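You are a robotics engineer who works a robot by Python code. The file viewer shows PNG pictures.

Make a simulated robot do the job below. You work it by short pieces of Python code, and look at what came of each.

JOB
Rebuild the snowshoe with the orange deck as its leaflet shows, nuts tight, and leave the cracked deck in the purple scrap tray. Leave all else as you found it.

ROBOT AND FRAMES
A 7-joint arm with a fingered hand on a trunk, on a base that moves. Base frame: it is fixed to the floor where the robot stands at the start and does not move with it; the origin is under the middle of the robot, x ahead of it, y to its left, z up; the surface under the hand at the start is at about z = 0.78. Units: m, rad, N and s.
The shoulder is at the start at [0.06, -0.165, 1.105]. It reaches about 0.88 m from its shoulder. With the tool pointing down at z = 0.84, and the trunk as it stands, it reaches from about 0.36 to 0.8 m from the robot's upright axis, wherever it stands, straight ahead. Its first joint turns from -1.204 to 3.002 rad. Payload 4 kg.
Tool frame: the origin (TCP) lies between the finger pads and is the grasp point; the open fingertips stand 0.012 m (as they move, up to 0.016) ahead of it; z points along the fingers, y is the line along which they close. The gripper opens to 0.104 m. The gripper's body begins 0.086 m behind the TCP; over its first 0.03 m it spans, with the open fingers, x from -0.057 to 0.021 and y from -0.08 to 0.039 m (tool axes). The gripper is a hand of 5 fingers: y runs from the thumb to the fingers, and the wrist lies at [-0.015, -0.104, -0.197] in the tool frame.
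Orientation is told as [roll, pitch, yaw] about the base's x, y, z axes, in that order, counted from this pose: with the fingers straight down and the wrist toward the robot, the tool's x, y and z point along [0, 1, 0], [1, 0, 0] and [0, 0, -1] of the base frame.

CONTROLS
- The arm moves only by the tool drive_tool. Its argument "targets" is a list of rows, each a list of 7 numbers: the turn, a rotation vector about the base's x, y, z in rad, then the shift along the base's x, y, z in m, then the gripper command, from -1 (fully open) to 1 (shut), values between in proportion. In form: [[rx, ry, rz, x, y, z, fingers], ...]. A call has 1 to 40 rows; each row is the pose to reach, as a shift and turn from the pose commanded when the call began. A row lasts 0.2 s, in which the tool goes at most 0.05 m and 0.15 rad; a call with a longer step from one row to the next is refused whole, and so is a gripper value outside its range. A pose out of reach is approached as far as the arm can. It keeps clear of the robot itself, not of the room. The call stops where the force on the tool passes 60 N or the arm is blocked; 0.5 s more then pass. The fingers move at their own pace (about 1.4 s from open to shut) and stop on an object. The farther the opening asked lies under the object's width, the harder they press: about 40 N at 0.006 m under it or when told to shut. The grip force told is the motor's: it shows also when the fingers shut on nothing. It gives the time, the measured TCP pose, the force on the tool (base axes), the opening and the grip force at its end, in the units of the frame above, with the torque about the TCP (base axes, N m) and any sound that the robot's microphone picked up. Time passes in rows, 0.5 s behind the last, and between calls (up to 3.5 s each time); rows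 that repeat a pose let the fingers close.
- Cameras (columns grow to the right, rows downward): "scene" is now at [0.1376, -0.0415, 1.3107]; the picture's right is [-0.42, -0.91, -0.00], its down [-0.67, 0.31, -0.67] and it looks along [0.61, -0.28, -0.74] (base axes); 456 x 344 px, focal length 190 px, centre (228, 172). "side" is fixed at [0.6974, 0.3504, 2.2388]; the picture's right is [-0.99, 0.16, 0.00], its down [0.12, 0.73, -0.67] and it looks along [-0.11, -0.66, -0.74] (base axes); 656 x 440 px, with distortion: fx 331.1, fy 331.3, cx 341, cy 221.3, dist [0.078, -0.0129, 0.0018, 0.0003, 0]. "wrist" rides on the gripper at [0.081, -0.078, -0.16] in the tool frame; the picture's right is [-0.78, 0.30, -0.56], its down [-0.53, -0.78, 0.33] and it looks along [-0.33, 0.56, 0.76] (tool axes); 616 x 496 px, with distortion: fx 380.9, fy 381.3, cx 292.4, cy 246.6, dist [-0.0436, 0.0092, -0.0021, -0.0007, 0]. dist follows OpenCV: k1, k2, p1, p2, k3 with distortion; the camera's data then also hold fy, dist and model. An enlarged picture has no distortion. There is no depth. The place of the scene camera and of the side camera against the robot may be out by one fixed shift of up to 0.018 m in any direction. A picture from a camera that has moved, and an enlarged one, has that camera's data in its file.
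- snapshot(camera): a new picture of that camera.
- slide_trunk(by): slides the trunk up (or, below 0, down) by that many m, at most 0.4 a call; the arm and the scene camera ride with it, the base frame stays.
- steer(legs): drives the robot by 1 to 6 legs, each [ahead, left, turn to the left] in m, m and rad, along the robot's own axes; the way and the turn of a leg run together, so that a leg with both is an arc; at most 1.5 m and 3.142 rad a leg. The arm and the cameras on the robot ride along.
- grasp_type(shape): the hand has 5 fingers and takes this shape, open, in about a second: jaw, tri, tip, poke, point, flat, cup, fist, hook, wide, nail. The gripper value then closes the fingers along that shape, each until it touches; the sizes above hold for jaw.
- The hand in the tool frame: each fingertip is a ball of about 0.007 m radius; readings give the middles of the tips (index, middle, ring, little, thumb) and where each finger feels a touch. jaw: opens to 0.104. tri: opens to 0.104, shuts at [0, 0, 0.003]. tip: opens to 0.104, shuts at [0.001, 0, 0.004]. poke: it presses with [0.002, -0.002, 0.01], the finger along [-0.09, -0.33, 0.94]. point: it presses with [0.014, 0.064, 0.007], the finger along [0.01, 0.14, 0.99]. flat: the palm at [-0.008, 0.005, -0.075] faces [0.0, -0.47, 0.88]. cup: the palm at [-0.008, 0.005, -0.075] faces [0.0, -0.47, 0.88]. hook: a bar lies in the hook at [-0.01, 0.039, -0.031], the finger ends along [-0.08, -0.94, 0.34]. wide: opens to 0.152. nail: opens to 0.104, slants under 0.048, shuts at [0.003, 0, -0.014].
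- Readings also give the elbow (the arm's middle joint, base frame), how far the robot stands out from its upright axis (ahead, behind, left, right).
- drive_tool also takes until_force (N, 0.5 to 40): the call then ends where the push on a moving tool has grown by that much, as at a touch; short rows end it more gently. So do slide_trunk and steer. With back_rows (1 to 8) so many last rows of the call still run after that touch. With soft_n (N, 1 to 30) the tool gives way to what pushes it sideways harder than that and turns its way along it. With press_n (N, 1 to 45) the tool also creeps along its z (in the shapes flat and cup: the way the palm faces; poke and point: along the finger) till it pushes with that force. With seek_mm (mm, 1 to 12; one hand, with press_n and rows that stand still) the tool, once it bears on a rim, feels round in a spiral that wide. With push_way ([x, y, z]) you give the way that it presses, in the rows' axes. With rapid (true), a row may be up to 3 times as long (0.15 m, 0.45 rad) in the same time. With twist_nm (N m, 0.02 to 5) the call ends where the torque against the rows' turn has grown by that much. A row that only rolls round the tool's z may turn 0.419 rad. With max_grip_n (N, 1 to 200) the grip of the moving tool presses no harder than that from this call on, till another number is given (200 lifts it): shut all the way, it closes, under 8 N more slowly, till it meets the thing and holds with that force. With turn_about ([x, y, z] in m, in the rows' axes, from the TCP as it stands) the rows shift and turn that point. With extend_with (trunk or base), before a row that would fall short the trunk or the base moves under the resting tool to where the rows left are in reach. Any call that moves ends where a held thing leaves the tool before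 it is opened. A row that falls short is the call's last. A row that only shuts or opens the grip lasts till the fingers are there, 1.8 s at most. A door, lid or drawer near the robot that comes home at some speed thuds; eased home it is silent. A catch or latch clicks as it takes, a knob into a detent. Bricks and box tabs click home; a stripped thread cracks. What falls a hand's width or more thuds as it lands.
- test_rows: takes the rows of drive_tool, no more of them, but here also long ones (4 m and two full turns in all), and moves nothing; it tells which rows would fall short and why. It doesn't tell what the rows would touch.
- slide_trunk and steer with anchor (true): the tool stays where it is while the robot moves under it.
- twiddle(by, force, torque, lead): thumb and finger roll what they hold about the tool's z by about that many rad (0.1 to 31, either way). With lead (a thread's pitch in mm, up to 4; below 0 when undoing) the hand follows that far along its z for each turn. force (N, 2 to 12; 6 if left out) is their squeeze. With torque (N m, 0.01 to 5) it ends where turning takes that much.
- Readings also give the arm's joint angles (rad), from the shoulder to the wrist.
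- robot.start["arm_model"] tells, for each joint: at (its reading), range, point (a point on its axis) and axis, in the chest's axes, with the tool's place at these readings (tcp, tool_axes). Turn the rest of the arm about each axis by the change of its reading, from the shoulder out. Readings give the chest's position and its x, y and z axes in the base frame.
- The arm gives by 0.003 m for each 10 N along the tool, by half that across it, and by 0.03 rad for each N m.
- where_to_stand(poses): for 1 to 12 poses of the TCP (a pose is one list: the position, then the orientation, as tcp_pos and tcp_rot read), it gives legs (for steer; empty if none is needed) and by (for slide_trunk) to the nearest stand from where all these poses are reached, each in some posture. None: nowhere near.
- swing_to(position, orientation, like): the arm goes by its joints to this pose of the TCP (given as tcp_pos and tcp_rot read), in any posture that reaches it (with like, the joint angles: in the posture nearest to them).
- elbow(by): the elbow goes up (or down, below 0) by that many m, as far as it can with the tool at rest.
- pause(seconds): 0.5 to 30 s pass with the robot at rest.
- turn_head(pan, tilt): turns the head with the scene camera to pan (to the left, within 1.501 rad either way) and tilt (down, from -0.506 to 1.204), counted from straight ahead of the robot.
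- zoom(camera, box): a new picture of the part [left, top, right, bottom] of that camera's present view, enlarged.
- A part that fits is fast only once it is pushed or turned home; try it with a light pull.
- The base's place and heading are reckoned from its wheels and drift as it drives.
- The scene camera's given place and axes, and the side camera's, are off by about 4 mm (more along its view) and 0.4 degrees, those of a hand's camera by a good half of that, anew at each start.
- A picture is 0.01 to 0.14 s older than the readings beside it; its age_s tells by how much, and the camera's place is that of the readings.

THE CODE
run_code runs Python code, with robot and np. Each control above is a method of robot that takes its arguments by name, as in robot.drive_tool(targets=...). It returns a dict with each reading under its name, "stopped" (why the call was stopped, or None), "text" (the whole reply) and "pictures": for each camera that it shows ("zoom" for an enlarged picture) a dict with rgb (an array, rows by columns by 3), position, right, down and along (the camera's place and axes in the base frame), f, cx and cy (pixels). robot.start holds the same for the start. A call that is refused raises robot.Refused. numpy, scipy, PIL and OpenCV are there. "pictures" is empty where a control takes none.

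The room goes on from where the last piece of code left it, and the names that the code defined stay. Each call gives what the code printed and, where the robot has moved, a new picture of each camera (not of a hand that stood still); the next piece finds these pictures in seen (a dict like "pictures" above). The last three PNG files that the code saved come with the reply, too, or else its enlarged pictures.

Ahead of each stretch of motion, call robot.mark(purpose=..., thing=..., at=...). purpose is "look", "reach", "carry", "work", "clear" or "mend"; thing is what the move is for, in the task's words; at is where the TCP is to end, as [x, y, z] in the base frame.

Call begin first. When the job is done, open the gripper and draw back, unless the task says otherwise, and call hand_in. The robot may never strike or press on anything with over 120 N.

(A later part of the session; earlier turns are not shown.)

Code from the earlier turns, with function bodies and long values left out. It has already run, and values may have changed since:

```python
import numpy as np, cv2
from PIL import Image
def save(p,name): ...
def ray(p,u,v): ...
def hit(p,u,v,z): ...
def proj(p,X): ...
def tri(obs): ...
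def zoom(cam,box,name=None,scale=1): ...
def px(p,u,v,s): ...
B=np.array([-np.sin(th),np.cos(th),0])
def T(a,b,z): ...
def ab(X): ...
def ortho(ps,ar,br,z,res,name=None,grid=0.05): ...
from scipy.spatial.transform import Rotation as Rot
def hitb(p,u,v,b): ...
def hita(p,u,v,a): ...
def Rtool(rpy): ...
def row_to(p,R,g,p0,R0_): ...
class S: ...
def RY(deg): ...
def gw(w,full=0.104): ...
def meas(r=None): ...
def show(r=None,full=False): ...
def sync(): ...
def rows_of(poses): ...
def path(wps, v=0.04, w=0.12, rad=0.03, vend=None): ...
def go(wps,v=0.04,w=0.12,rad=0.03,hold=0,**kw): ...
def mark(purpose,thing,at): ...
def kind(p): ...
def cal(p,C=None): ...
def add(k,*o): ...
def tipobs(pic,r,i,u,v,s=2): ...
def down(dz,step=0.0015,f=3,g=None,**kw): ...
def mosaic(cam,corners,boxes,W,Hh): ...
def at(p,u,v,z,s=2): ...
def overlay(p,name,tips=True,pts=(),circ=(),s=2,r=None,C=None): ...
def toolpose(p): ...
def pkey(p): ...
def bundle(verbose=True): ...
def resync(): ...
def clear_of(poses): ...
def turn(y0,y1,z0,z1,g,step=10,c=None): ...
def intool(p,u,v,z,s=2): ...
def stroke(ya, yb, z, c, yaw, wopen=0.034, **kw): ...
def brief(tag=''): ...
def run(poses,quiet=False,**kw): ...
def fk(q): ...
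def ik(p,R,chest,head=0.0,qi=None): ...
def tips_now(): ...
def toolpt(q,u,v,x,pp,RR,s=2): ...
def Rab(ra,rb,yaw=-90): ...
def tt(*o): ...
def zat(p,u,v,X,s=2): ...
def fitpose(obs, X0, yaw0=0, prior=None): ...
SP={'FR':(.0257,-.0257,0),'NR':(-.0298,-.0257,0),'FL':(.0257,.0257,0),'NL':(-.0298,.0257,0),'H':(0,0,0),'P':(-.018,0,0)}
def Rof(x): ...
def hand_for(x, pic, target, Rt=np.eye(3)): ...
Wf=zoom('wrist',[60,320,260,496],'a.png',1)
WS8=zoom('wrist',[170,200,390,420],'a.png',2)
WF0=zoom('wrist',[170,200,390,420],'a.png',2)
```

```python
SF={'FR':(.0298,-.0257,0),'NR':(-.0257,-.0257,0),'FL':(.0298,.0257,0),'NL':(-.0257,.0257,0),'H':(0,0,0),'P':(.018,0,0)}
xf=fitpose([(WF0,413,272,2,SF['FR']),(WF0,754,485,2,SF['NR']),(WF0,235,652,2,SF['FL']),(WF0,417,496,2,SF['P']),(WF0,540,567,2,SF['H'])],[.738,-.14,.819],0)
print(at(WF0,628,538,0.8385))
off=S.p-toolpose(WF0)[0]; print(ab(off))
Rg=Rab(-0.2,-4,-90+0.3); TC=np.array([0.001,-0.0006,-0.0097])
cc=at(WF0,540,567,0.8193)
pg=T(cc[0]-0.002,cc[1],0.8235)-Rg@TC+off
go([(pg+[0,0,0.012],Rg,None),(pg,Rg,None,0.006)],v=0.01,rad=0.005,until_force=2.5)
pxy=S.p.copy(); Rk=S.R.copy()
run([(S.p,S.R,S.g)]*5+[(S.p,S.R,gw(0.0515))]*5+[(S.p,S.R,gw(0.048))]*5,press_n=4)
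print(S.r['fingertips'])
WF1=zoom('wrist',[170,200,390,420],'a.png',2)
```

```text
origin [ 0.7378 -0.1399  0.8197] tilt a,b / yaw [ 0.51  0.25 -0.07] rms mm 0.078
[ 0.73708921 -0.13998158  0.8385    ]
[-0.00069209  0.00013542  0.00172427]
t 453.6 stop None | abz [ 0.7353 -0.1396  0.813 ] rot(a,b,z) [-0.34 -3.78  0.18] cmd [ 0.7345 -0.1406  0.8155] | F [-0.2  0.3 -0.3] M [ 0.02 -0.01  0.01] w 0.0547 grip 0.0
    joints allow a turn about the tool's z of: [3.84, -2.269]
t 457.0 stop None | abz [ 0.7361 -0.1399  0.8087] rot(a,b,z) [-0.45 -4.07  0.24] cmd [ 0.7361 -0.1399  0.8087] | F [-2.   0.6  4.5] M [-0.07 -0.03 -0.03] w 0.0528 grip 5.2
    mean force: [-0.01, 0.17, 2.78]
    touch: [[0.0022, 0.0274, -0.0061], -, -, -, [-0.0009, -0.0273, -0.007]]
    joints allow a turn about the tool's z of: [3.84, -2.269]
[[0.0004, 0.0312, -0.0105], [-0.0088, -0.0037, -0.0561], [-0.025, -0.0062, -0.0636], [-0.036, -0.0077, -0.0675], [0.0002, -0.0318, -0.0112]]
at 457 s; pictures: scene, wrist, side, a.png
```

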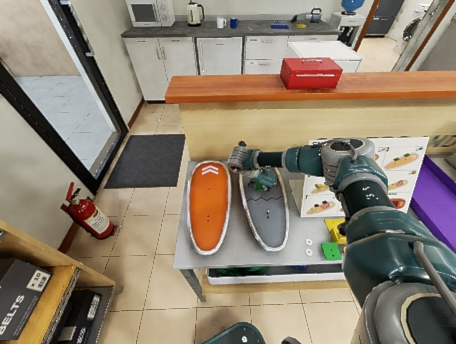

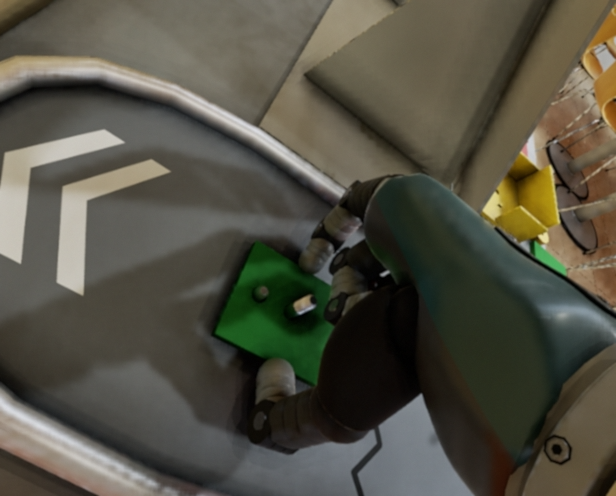

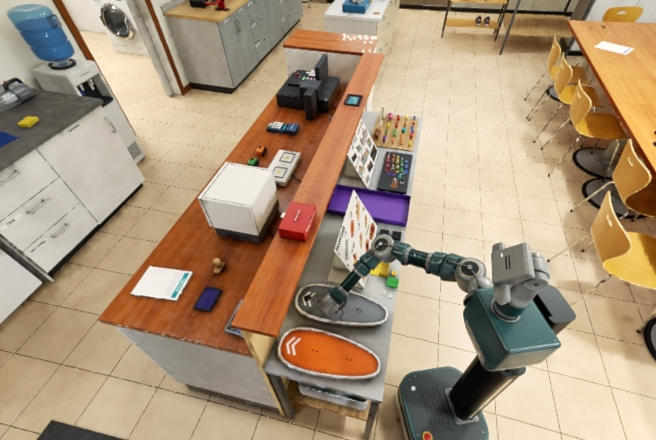

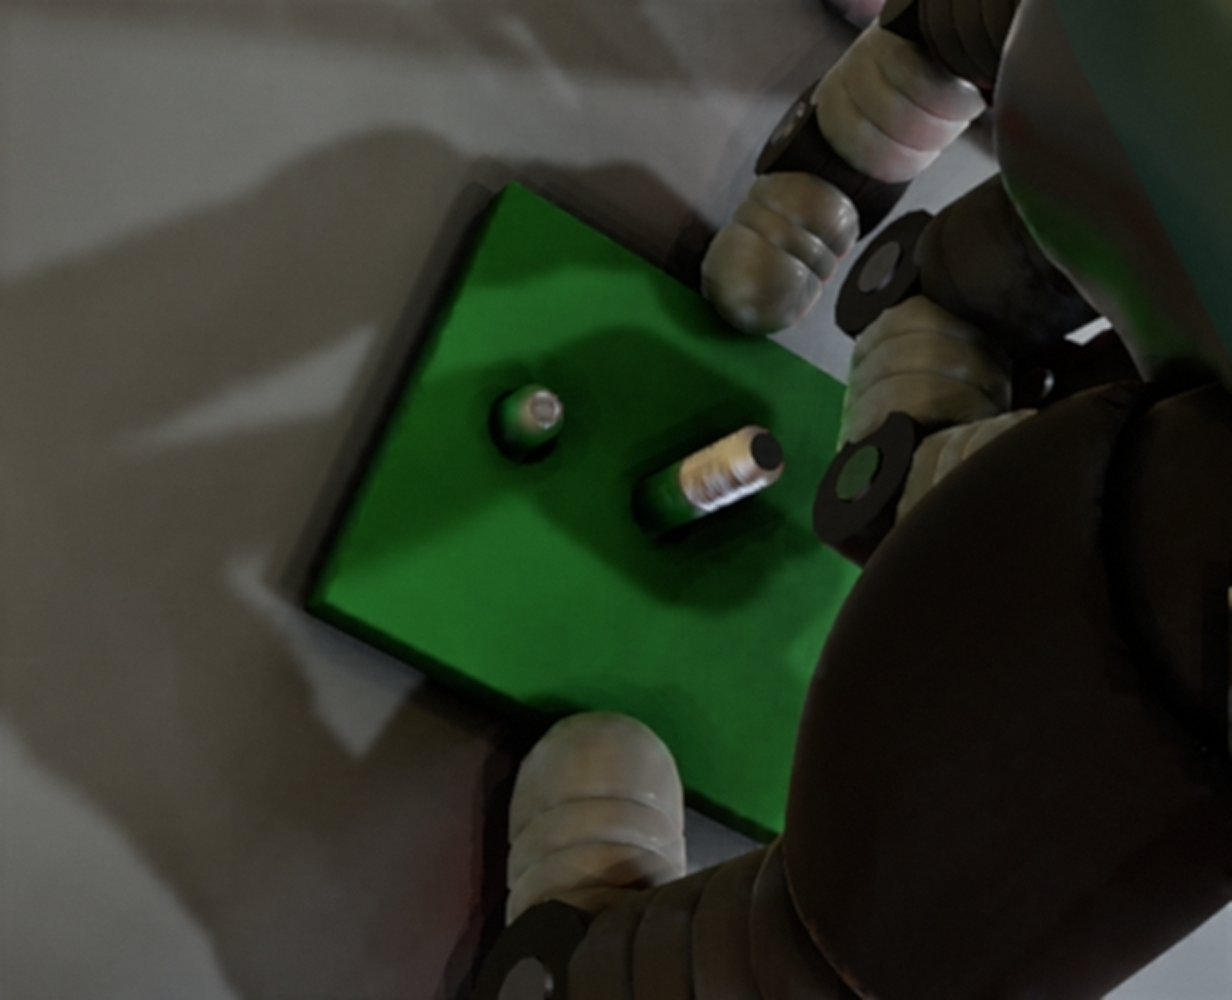

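```python
import inspect
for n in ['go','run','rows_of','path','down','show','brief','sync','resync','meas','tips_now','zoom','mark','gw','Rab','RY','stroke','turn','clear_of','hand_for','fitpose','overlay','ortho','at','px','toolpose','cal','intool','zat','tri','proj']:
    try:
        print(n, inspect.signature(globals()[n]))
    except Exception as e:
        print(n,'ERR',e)
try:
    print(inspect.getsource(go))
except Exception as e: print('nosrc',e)
print(S.p, ab(S.p), S.g, pxy)
print(S.r['text'][:1500])
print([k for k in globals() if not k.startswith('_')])
```

```text
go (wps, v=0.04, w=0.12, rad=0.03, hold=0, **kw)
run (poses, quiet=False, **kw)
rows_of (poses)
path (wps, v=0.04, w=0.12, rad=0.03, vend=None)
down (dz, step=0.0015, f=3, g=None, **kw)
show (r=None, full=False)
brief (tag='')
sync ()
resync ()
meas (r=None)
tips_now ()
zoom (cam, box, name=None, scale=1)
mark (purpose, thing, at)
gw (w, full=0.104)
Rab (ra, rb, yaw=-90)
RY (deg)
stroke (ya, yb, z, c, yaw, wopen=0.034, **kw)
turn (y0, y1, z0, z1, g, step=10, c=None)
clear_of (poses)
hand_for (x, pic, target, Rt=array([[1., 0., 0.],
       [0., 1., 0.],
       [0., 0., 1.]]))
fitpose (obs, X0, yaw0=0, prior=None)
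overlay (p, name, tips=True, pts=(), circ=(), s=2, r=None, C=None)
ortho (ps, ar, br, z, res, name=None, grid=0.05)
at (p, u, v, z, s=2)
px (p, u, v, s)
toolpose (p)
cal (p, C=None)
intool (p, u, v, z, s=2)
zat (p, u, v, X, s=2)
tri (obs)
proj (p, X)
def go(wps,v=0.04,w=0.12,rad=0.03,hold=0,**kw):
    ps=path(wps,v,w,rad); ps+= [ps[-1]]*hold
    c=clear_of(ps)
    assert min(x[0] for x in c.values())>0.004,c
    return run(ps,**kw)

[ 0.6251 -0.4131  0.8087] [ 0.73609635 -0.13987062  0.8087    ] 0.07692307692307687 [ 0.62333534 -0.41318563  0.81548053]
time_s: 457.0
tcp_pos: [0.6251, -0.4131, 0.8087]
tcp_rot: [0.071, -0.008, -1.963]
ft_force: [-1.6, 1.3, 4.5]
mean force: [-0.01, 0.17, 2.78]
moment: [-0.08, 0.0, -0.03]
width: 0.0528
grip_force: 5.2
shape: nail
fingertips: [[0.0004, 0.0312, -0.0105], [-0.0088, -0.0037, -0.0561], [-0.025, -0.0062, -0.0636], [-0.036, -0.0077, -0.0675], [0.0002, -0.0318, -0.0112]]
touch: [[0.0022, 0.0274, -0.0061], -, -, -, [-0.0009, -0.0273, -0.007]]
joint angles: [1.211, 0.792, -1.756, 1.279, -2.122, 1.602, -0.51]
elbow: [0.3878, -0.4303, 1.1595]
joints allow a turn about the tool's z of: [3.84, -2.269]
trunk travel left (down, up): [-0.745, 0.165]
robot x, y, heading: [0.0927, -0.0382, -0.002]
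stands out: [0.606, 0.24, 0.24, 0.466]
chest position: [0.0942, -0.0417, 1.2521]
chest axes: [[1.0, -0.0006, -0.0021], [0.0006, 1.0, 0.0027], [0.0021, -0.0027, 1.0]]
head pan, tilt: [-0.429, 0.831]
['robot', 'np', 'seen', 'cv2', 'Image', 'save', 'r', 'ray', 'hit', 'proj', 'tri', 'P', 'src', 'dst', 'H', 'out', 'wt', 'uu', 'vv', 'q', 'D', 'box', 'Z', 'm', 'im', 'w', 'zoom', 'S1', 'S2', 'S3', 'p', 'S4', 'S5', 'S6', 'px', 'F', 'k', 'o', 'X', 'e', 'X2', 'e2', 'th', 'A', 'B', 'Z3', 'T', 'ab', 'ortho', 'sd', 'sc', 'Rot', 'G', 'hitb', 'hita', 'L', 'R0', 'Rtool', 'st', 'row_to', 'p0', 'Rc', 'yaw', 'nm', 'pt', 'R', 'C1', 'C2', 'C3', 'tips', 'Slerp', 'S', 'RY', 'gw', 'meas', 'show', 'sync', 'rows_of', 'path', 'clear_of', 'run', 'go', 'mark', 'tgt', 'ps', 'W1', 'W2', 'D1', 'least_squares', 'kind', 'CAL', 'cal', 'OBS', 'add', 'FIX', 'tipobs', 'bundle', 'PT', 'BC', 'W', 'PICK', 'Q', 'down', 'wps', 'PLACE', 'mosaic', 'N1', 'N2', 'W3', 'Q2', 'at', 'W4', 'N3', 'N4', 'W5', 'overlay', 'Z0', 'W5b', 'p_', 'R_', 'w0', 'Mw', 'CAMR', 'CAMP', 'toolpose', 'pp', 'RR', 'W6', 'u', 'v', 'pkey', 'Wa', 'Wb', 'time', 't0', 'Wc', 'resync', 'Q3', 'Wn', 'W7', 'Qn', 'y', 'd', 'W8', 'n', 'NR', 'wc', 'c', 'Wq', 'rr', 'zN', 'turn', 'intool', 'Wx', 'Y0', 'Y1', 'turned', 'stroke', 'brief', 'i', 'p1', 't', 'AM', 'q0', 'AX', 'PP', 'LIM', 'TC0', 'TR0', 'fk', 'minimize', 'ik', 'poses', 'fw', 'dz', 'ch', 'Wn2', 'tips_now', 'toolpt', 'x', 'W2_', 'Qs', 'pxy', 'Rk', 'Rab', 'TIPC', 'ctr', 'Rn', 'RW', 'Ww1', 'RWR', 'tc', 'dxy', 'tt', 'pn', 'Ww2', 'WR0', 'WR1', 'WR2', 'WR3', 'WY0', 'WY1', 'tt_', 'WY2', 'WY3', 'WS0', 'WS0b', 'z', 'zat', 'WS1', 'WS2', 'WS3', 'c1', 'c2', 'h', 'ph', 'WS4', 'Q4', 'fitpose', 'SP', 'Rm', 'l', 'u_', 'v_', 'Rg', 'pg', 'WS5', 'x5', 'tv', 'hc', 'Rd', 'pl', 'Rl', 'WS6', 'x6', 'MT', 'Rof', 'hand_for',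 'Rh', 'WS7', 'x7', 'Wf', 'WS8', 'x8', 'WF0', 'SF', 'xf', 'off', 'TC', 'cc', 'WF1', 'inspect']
at 457 s; pictures: none, as the robot has not moved
```

```python
print(SP,SF,xf)
r=robot.snapshot(camera='wrist'); save(r['pictures']['wrist']['rgb'],'w.png') if False else Image.fromarray(r['pictures']['wrist']['rgb']).resize((1232,992)).save('w.png')
```

```text
{'FR': (0.0257, -0.0257, 0), 'NR': (-0.0298, -0.0257, 0), 'FL': (0.0257, 0.0257, 0), 'NL': (-0.0298, 0.0257, 0), 'H': (0, 0, 0), 'P': (-0.018, 0, 0)} {'FR': (0.0298, -0.0257, 0), 'NR': (-0.0257, -0.0257, 0), 'FL': (0.0298, 0.0257, 0), 'NL': (-0.0257, 0.0257, 0), 'H': (0, 0, 0), 'P': (0.018, 0, 0)} [ 0.73782263 -0.13989048  0.81974863  0.00893281  0.00432664 -0.00130313]
at 457 s; pictures: w.png
```

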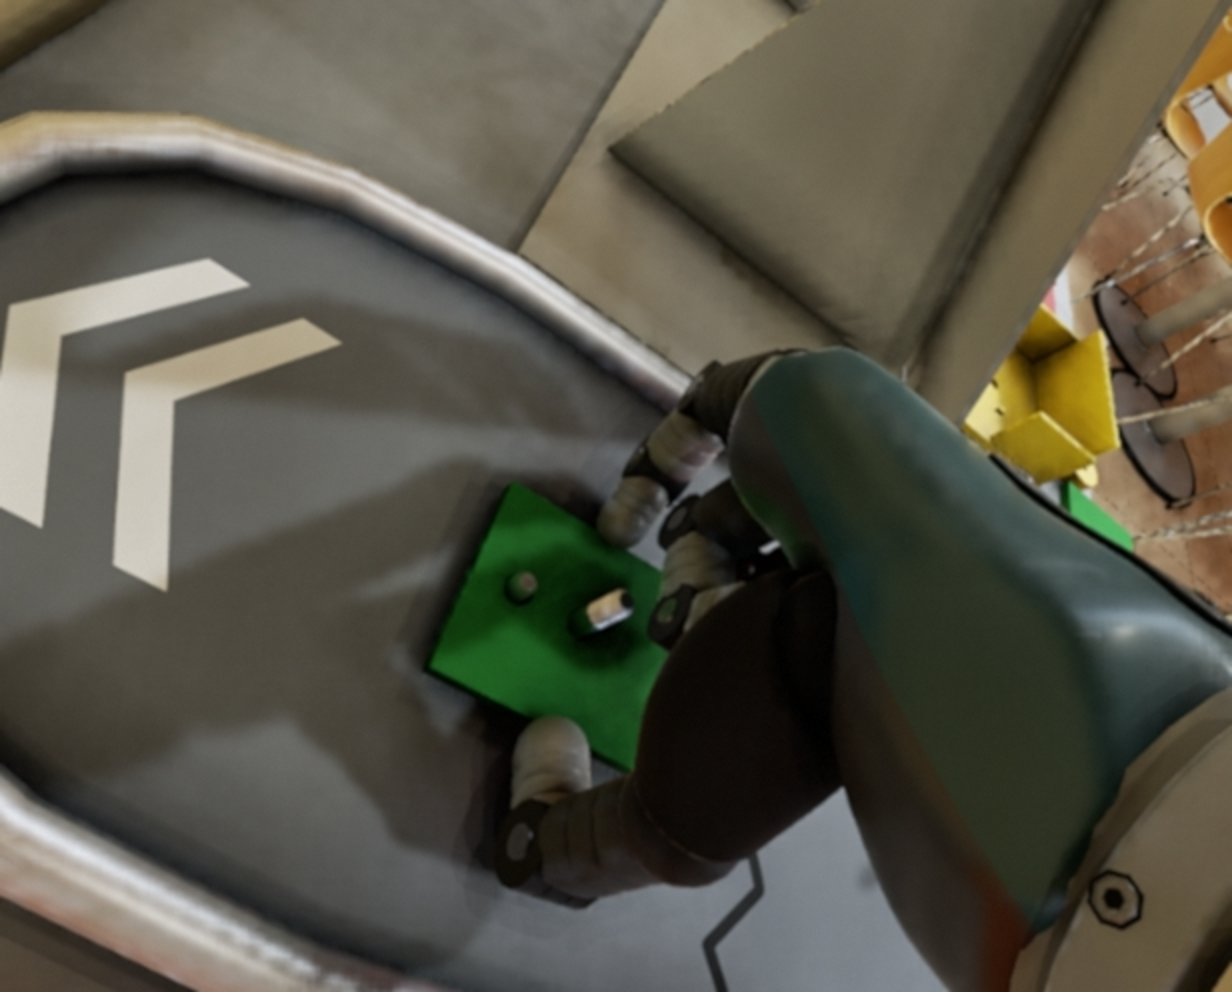

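```python
print(Rk, ab(pxy))
```

```text
[[ 0.92234639 -0.38119191  0.0630069 ]
 [-0.38001826 -0.9244879  -0.03013703]
 [ 0.06973711  0.00385301 -0.99755796]] [ 0.73450143 -0.1406306   0.81548053]
at 457 s; pictures: none, as the robot has not moved
```

```python
mark('reach','front green spacer',S.p)
r=run([(S.p.copy(),S.R,1.0)]*4,press_n=4,max_grip_n=8)
print(r['fingertips'],r['touch'])
z=S.p[2]
p0=np.r_[S.p[:2],z]
mark('carry','front green spacer',T(0.503,-0.274,0.79))
r=run([(p0+[0,0,dz],S.R,1.0) for dz in (0.001,0.002,0.0035,0.005,0.007,0.009,0.011)])
print(r['fingertips'],r['touch'])
WF2=zoom('wrist',[180,200,400,420],'z.png',2)
```

```text
t 458.0 stop None | abz [ 0.7361 -0.1398  0.8087] rot(a,b,z) [-0.45 -4.07  0.24] cmd [ 0.7361 -0.1398  0.8087] | F [-1.2 -0.7  4.2] M [-0.03 -0.01  0.01] w 0.0528 grip 5.3
    mean force: [-0.83, -0.05, 3.74]
    touch: [[0.0021, 0.0271, -0.0066], -, -, -, [-0.0005, -0.0259, -0.007]]
    joints allow a turn about the tool's z of: [3.84, -2.443]
[[0.0004, 0.0312, -0.0105], [-0.0093, -0.0042, -0.0546], [-0.0252, -0.0063, -0.0614], [-0.037, -0.007, -0.0665], [0.0002, -0.0318, -0.0112]] [[0.0021, 0.0271, -0.0066], None, None, None, [-0.0005, -0.0259, -0.007]]
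t 459.9 stop None | abz [ 0.7363 -0.1399  0.8183] rot(a,b,z) [-0.34 -3.95  0.24] cmd [ 0.7361 -0.1398  0.8197] | F [-0.2 -0.5 -0.2] M [ 0.01 -0.01  0.01] w 0.0512 grip 7.7
    touch: [[-0.0037, 0.0261, -0.0053], -, -, -, [-0.0035, -0.0264, -0.0039]]
    joints allow a turn about the tool's z of: [3.84, -2.269]
[[0.0, 0.0302, -0.0122], [-0.0085, -0.0018, -0.0582], [-0.0245, -0.0034, -0.065], [-0.0372, -0.0054, -0.0702], [-0.0001, -0.0299, -0.0121]] [[-0.0037, 0.0261, -0.0053], None, None, None, [-0.0035, -0.0264, -0.0039]]
at 460 s; pictures: scene, wrist, side, z.png
```

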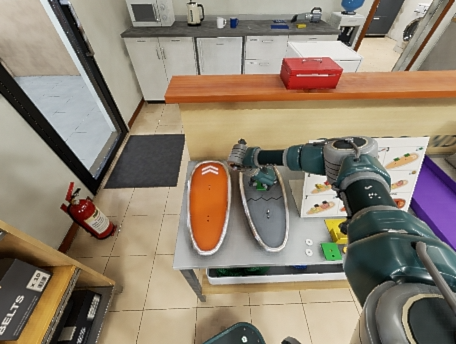

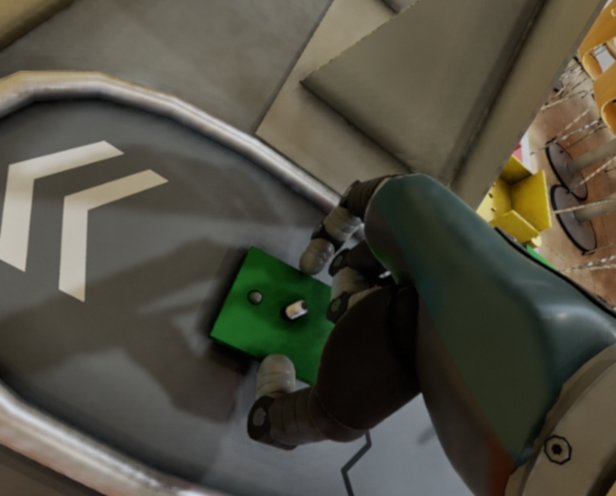

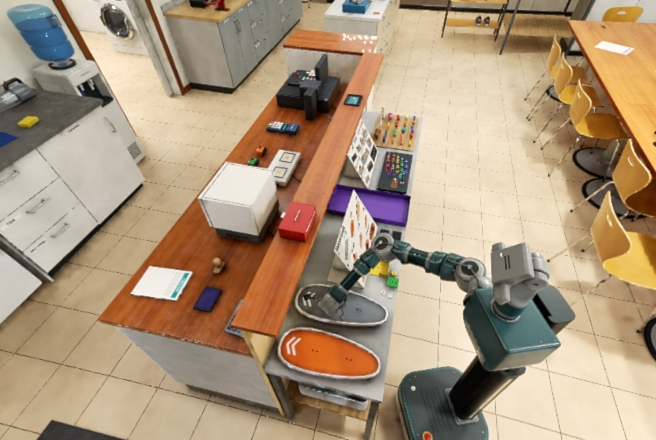

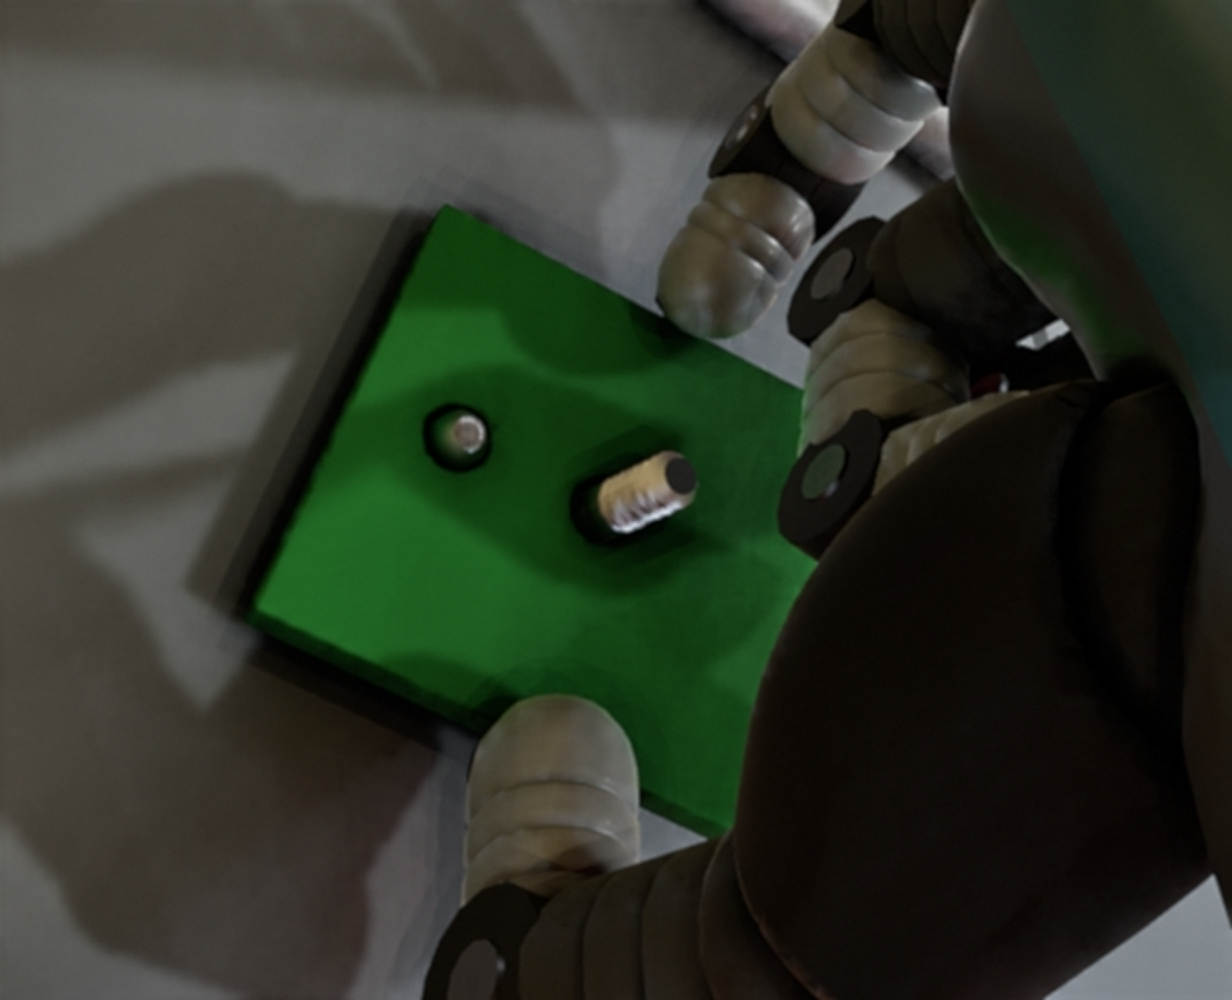

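```python
WF3=zoom('wrist',[180,200,400,420],'z.png',2)
x=fitpose([(WF2,445,205,2,SF['FR']),(WF2,251,609,2,SF['FL']),(WF2,457,437,2,SF['P']),(WF2,606,511,2,SF['H'])],[0.7378,-0.14,0.825])
r=robot.test_rows(targets=[[0,0,0,0,0,0,1]]); print(r['text'])
```

```text
origin [ 0.7391 -0.1385  0.8278] tilt a,b / yaw [ 0.54 10.3  -0.91] rms mm 0.069
every row is in reach
fingertips at the last pose, as now bent (base frame): [[0.614, -0.441, 0.831], [0.614, -0.406, 0.876], [0.6, -0.398, 0.881], [0.589, -0.392, 0.886], [0.636, -0.385, 0.83]]
at 460 s; pictures: scene, wrist, side, z.png
```

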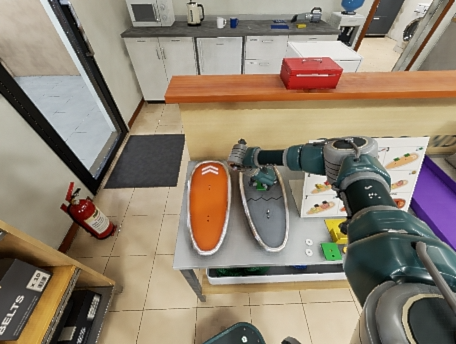

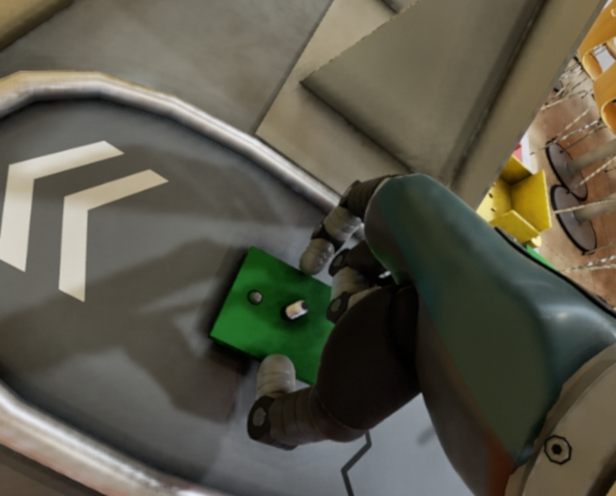

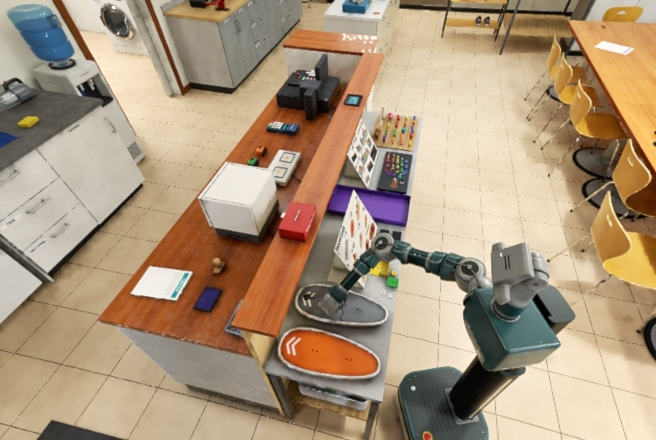

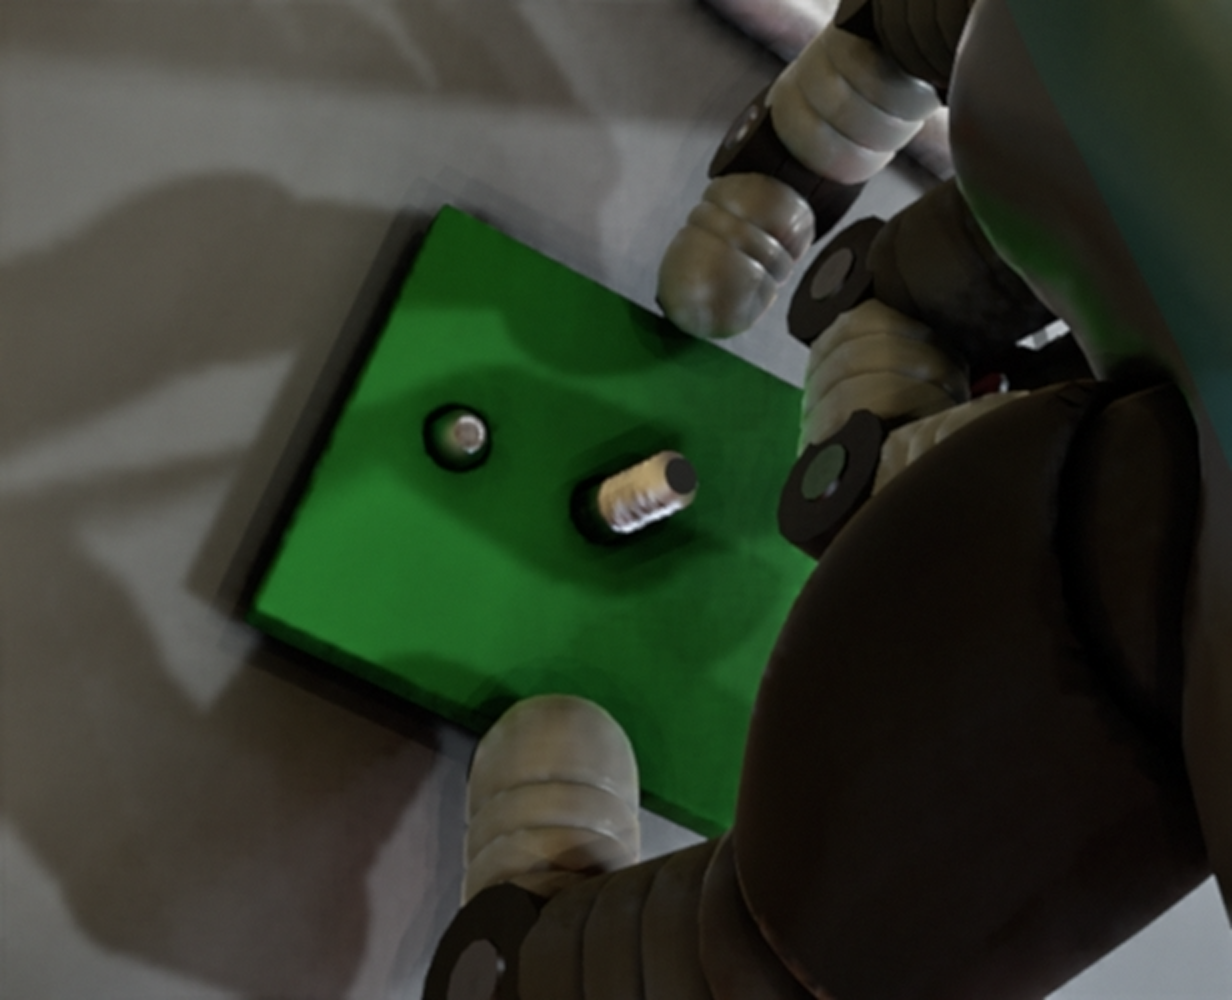

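```python
piv=T(*x[:3])
pp,RR=toolpose(WF2)
ps=[]
p0,R0_=S.p.copy(),S.R.copy()
for i in range(1,7):
    t=i/6; Rd=Rot.from_rotvec(np.radians(-7*t)*B).as_matrix()
    ps.append((piv+Rd@(p0-piv)+T(-0.0007*t,-0.0007*t,0.008*t),Rd@R0_,1.0))
r=run(ps); print(r['fingertips'],r['touch'])
WF3=zoom('wrist',[180,200,400,420],'z.png',2)
```

```text
t 461.4 stop None | abz [ 0.7365 -0.1413  0.8267] rot(a,b,z) [ -0.44 -10.94   0.21] cmd [ 0.7364 -0.1405  0.8274] | F [-0.7  0.2 -0.8] M [-0.02 -0.01 -0.02] w 0.0511 grip 7.2
    touch: [[-0.0037, 0.0258, -0.0043], -, -, -, [-0.0025, -0.0258, -0.0042]]
    joints allow a turn about the tool's z of: [3.665, -1.222]
[[0.0, 0.0302, -0.0122], [-0.0085, -0.0018, -0.0582], [-0.0251, -0.0047, -0.0652], [-0.0371, -0.0053, -0.0706], [0.0016, -0.0297, -0.0121]] [[-0.0037, 0.0258, -0.0043], None, None, None, [-0.0025, -0.0258, -0.0042]]
at 461 s; pictures: scene, wrist, side, z.png
```

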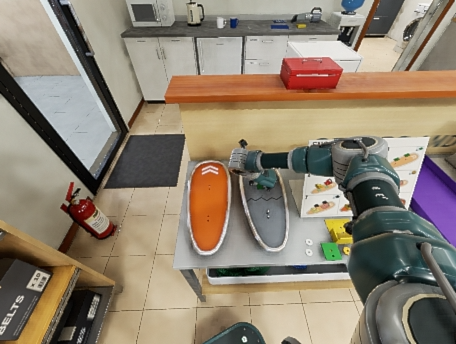

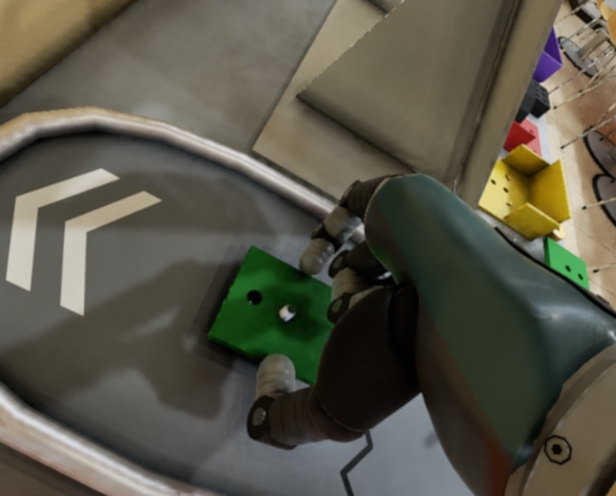

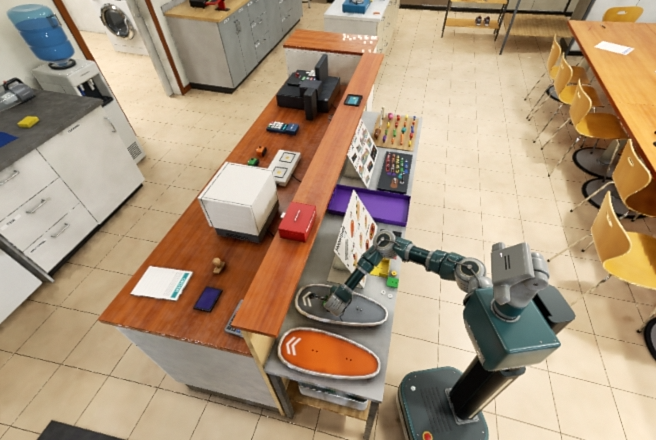

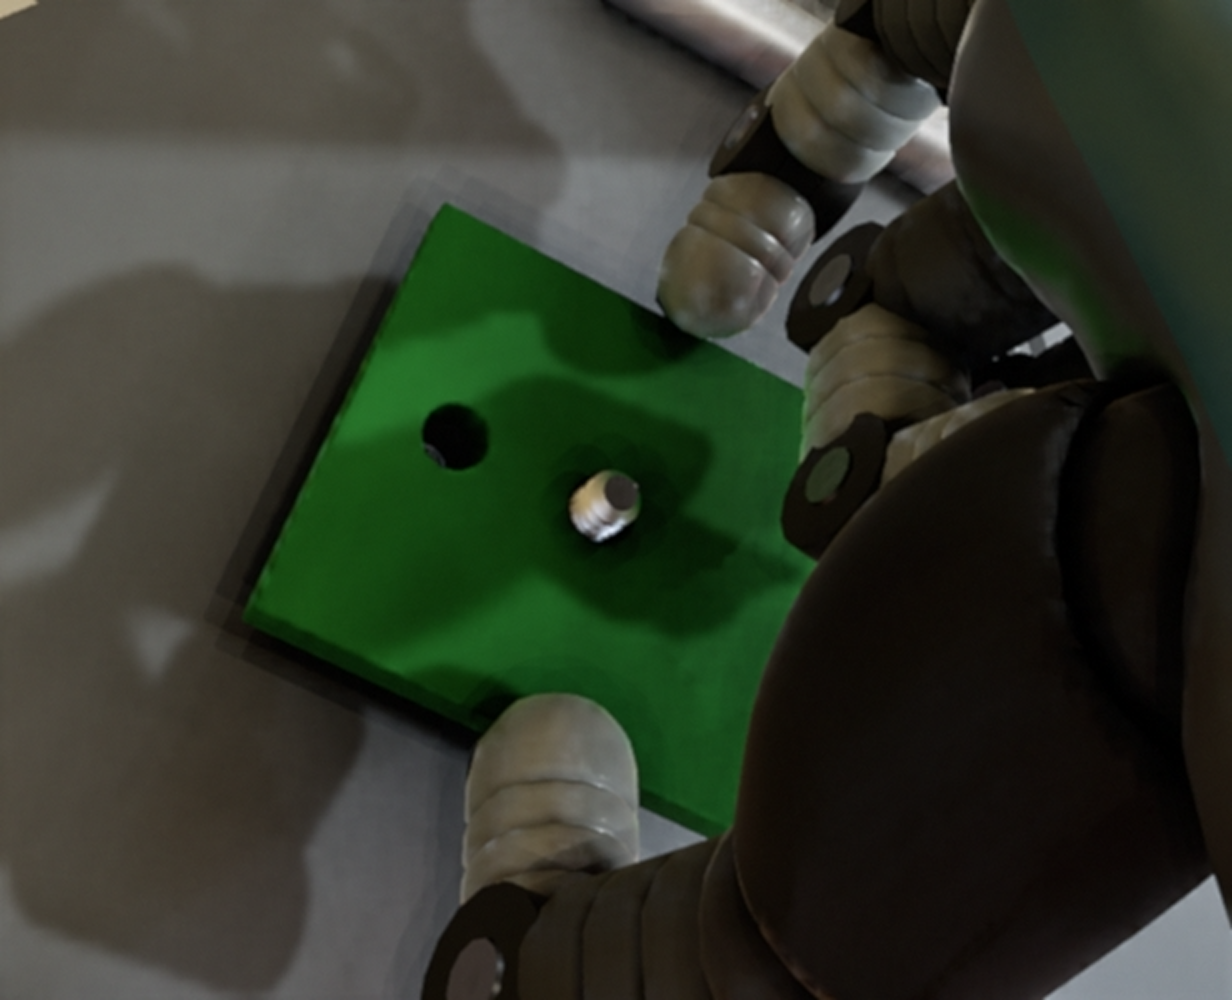

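```python
x=fitpose([(WF3,445,204,2,SF['FR']),(WF3,245,610,2,SF['FL']),(WF3,455,436,2,SF['P']),(WF3,604,507,2,SF['H'])],[0.7378,-0.14,0.835])
q=zoom('scene',[270,200,370,275],'z.png',2)
q2=zoom('side',[340,240,420,320],'z2.png',2)
```

```text
origin [ 0.7365 -0.1397  0.8346] tilt a,b / yaw [-2.16  7.01 -1.33] rms mm 0.097
at 461 s; pictures: z.png, z2.png
```

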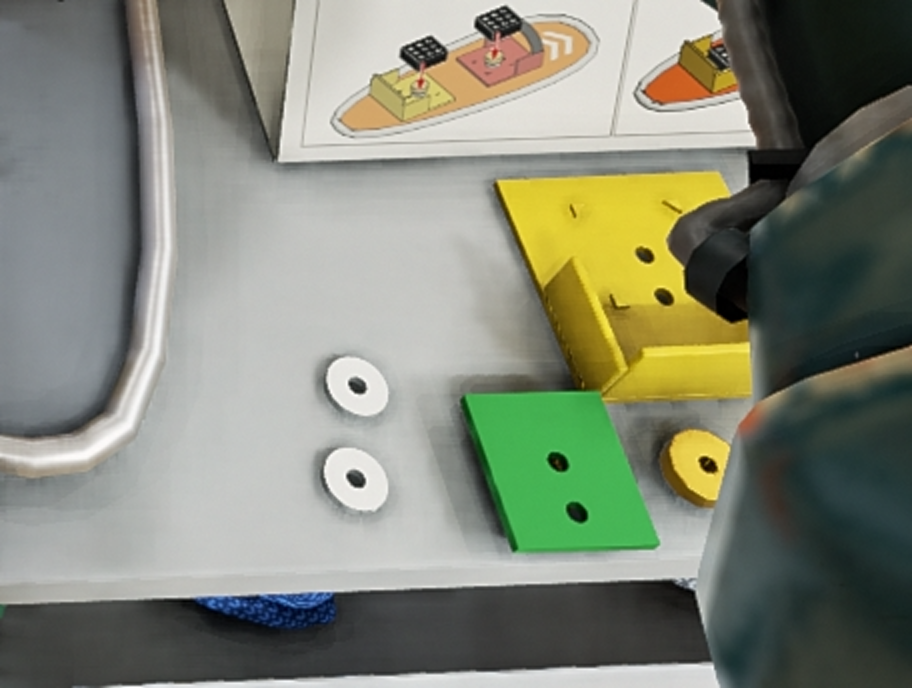

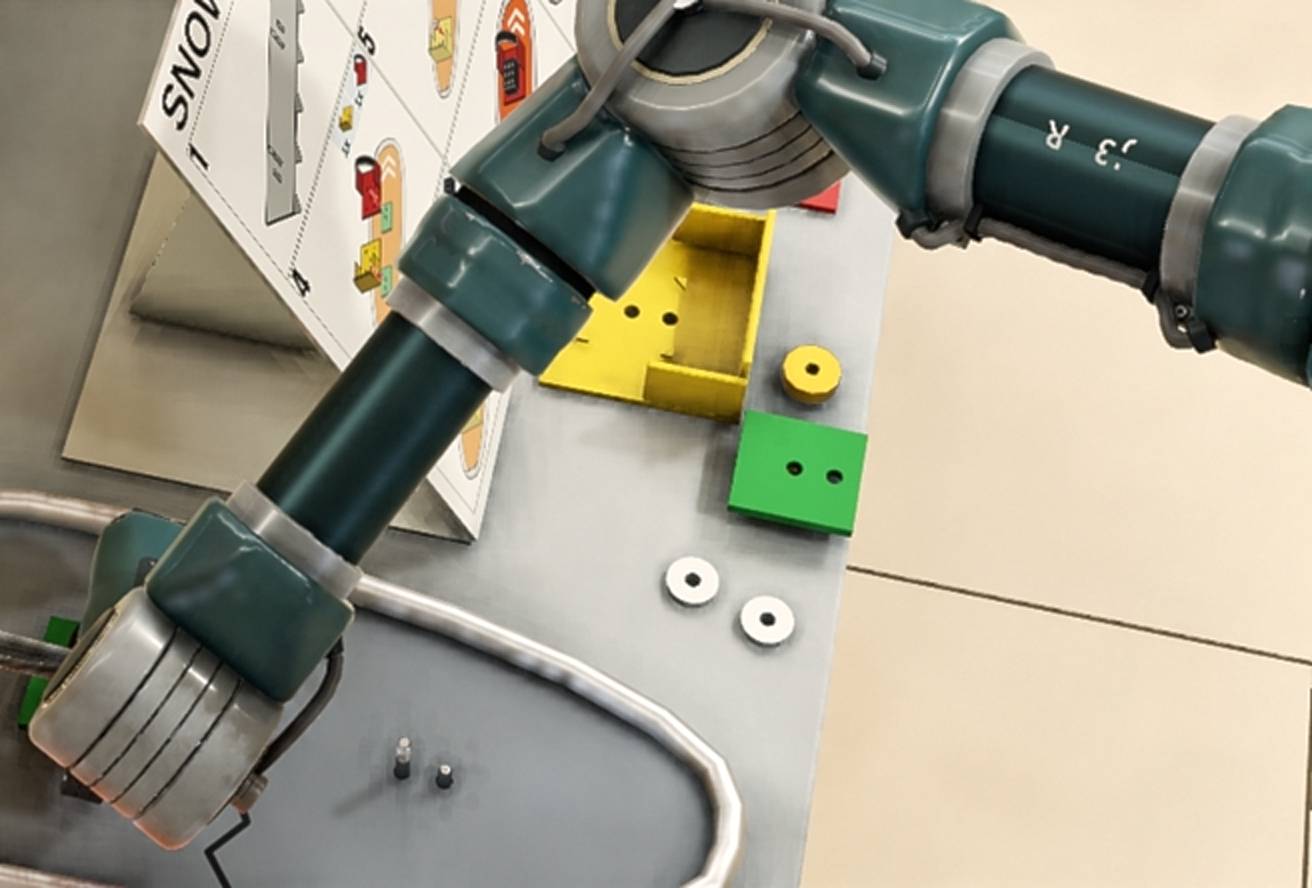

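```python
Rz=Rot.from_rotvec([0,0,np.radians(10)]).as_matrix()
Rh=Rz@Rab(0,-14)
ph=T(0.503,-0.273,0.800)
wps=[(S.p+[0,0,0.012],None,1.0,0.003),(S.p+[0,0,0.026],None,1.0,0.008),(T(0.66,-0.17,0.856),Rab(0,-13),1.0,0.025),(T(0.53,-0.255,0.845),Rh,1.0,0.025),(T(0.503,-0.273,0.82),Rh,1.0,0.015),(ph,Rh,1.0,0.008)]
ps=path(wps,rad=0.015); print(len(ps),clear_of(ps))
t=robot.test_rows(targets=rows_of(ps)); print(t['text'])
```

```text
22 {'leaflet': (0.019, 'fing'), 'counter': (0.088, 'cam'), 'panel': (0.11, 'cam')}
every row is in reach
fingertips at the last pose, as now bent (base frame): [[0.35, -0.475, 0.811], [0.337, -0.44, 0.853], [0.321, -0.433, 0.856], [0.308, -0.43, 0.859], [0.364, -0.417, 0.811]]
at 461 s; pictures: scene, wrist, side
```

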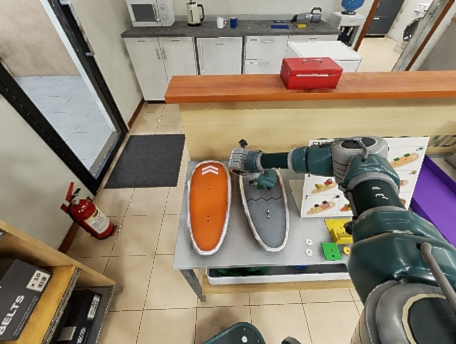

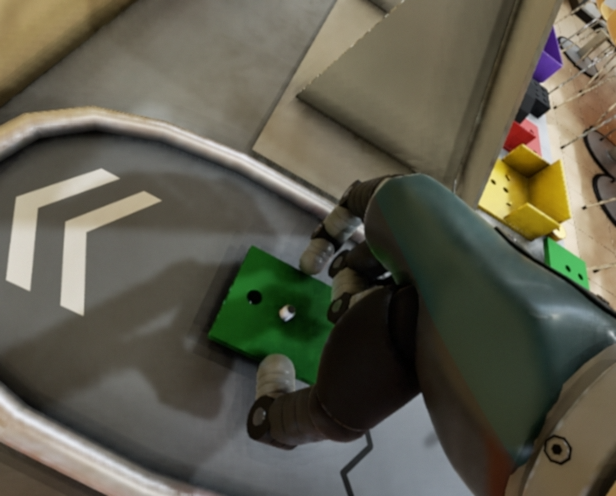

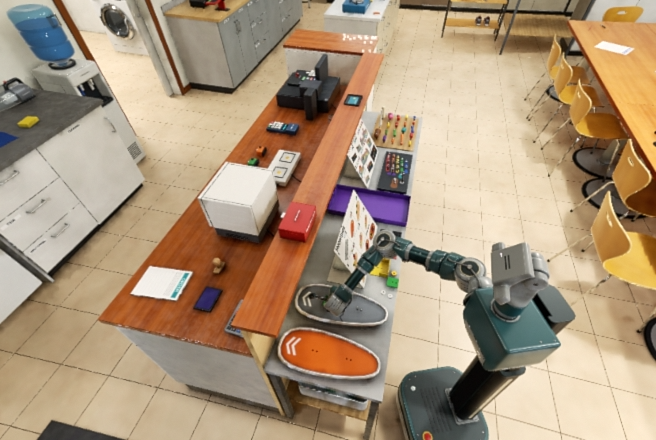

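```python
mark('carry','front green spacer',T(0.503,-0.273,0.785))
r=run(ps); print(r['fingertips'],r['touch'])
WF4=zoom('wrist',[180,200,400,420],'z.png',2)
q=zoom('scene',[270,200,370,275],'z2.png',2)
```

```text
t 466.1 stop None | abz [ 0.5031 -0.2725  0.7992] rot(a,b,z) [  1.44 -13.64  10.06] cmd [ 0.503 -0.273  0.8  ] | F [0.6 1.  0.2] M [ 0.01 -0.02 -0.02] w 0.0511 grip 8.1
    touch: [[-0.004, 0.0275, -0.0053], -, -, -, [-0.0025, -0.0252, -0.0035]]
    joints allow a turn about the tool's z of: [4.014, 0.0]
[[0.0, 0.0302, -0.0122], [-0.0085, -0.0018, -0.0582], [-0.0251, -0.0047, -0.0652], [-0.0371, -0.0053, -0.0706], [0.0003, -0.0297, -0.0122]] [[-0.004, 0.0275, -0.0053], None, None, None, [-0.0025, -0.0252, -0.0035]]
at 466 s; pictures: scene, wrist, side, z.png, z2.png
```

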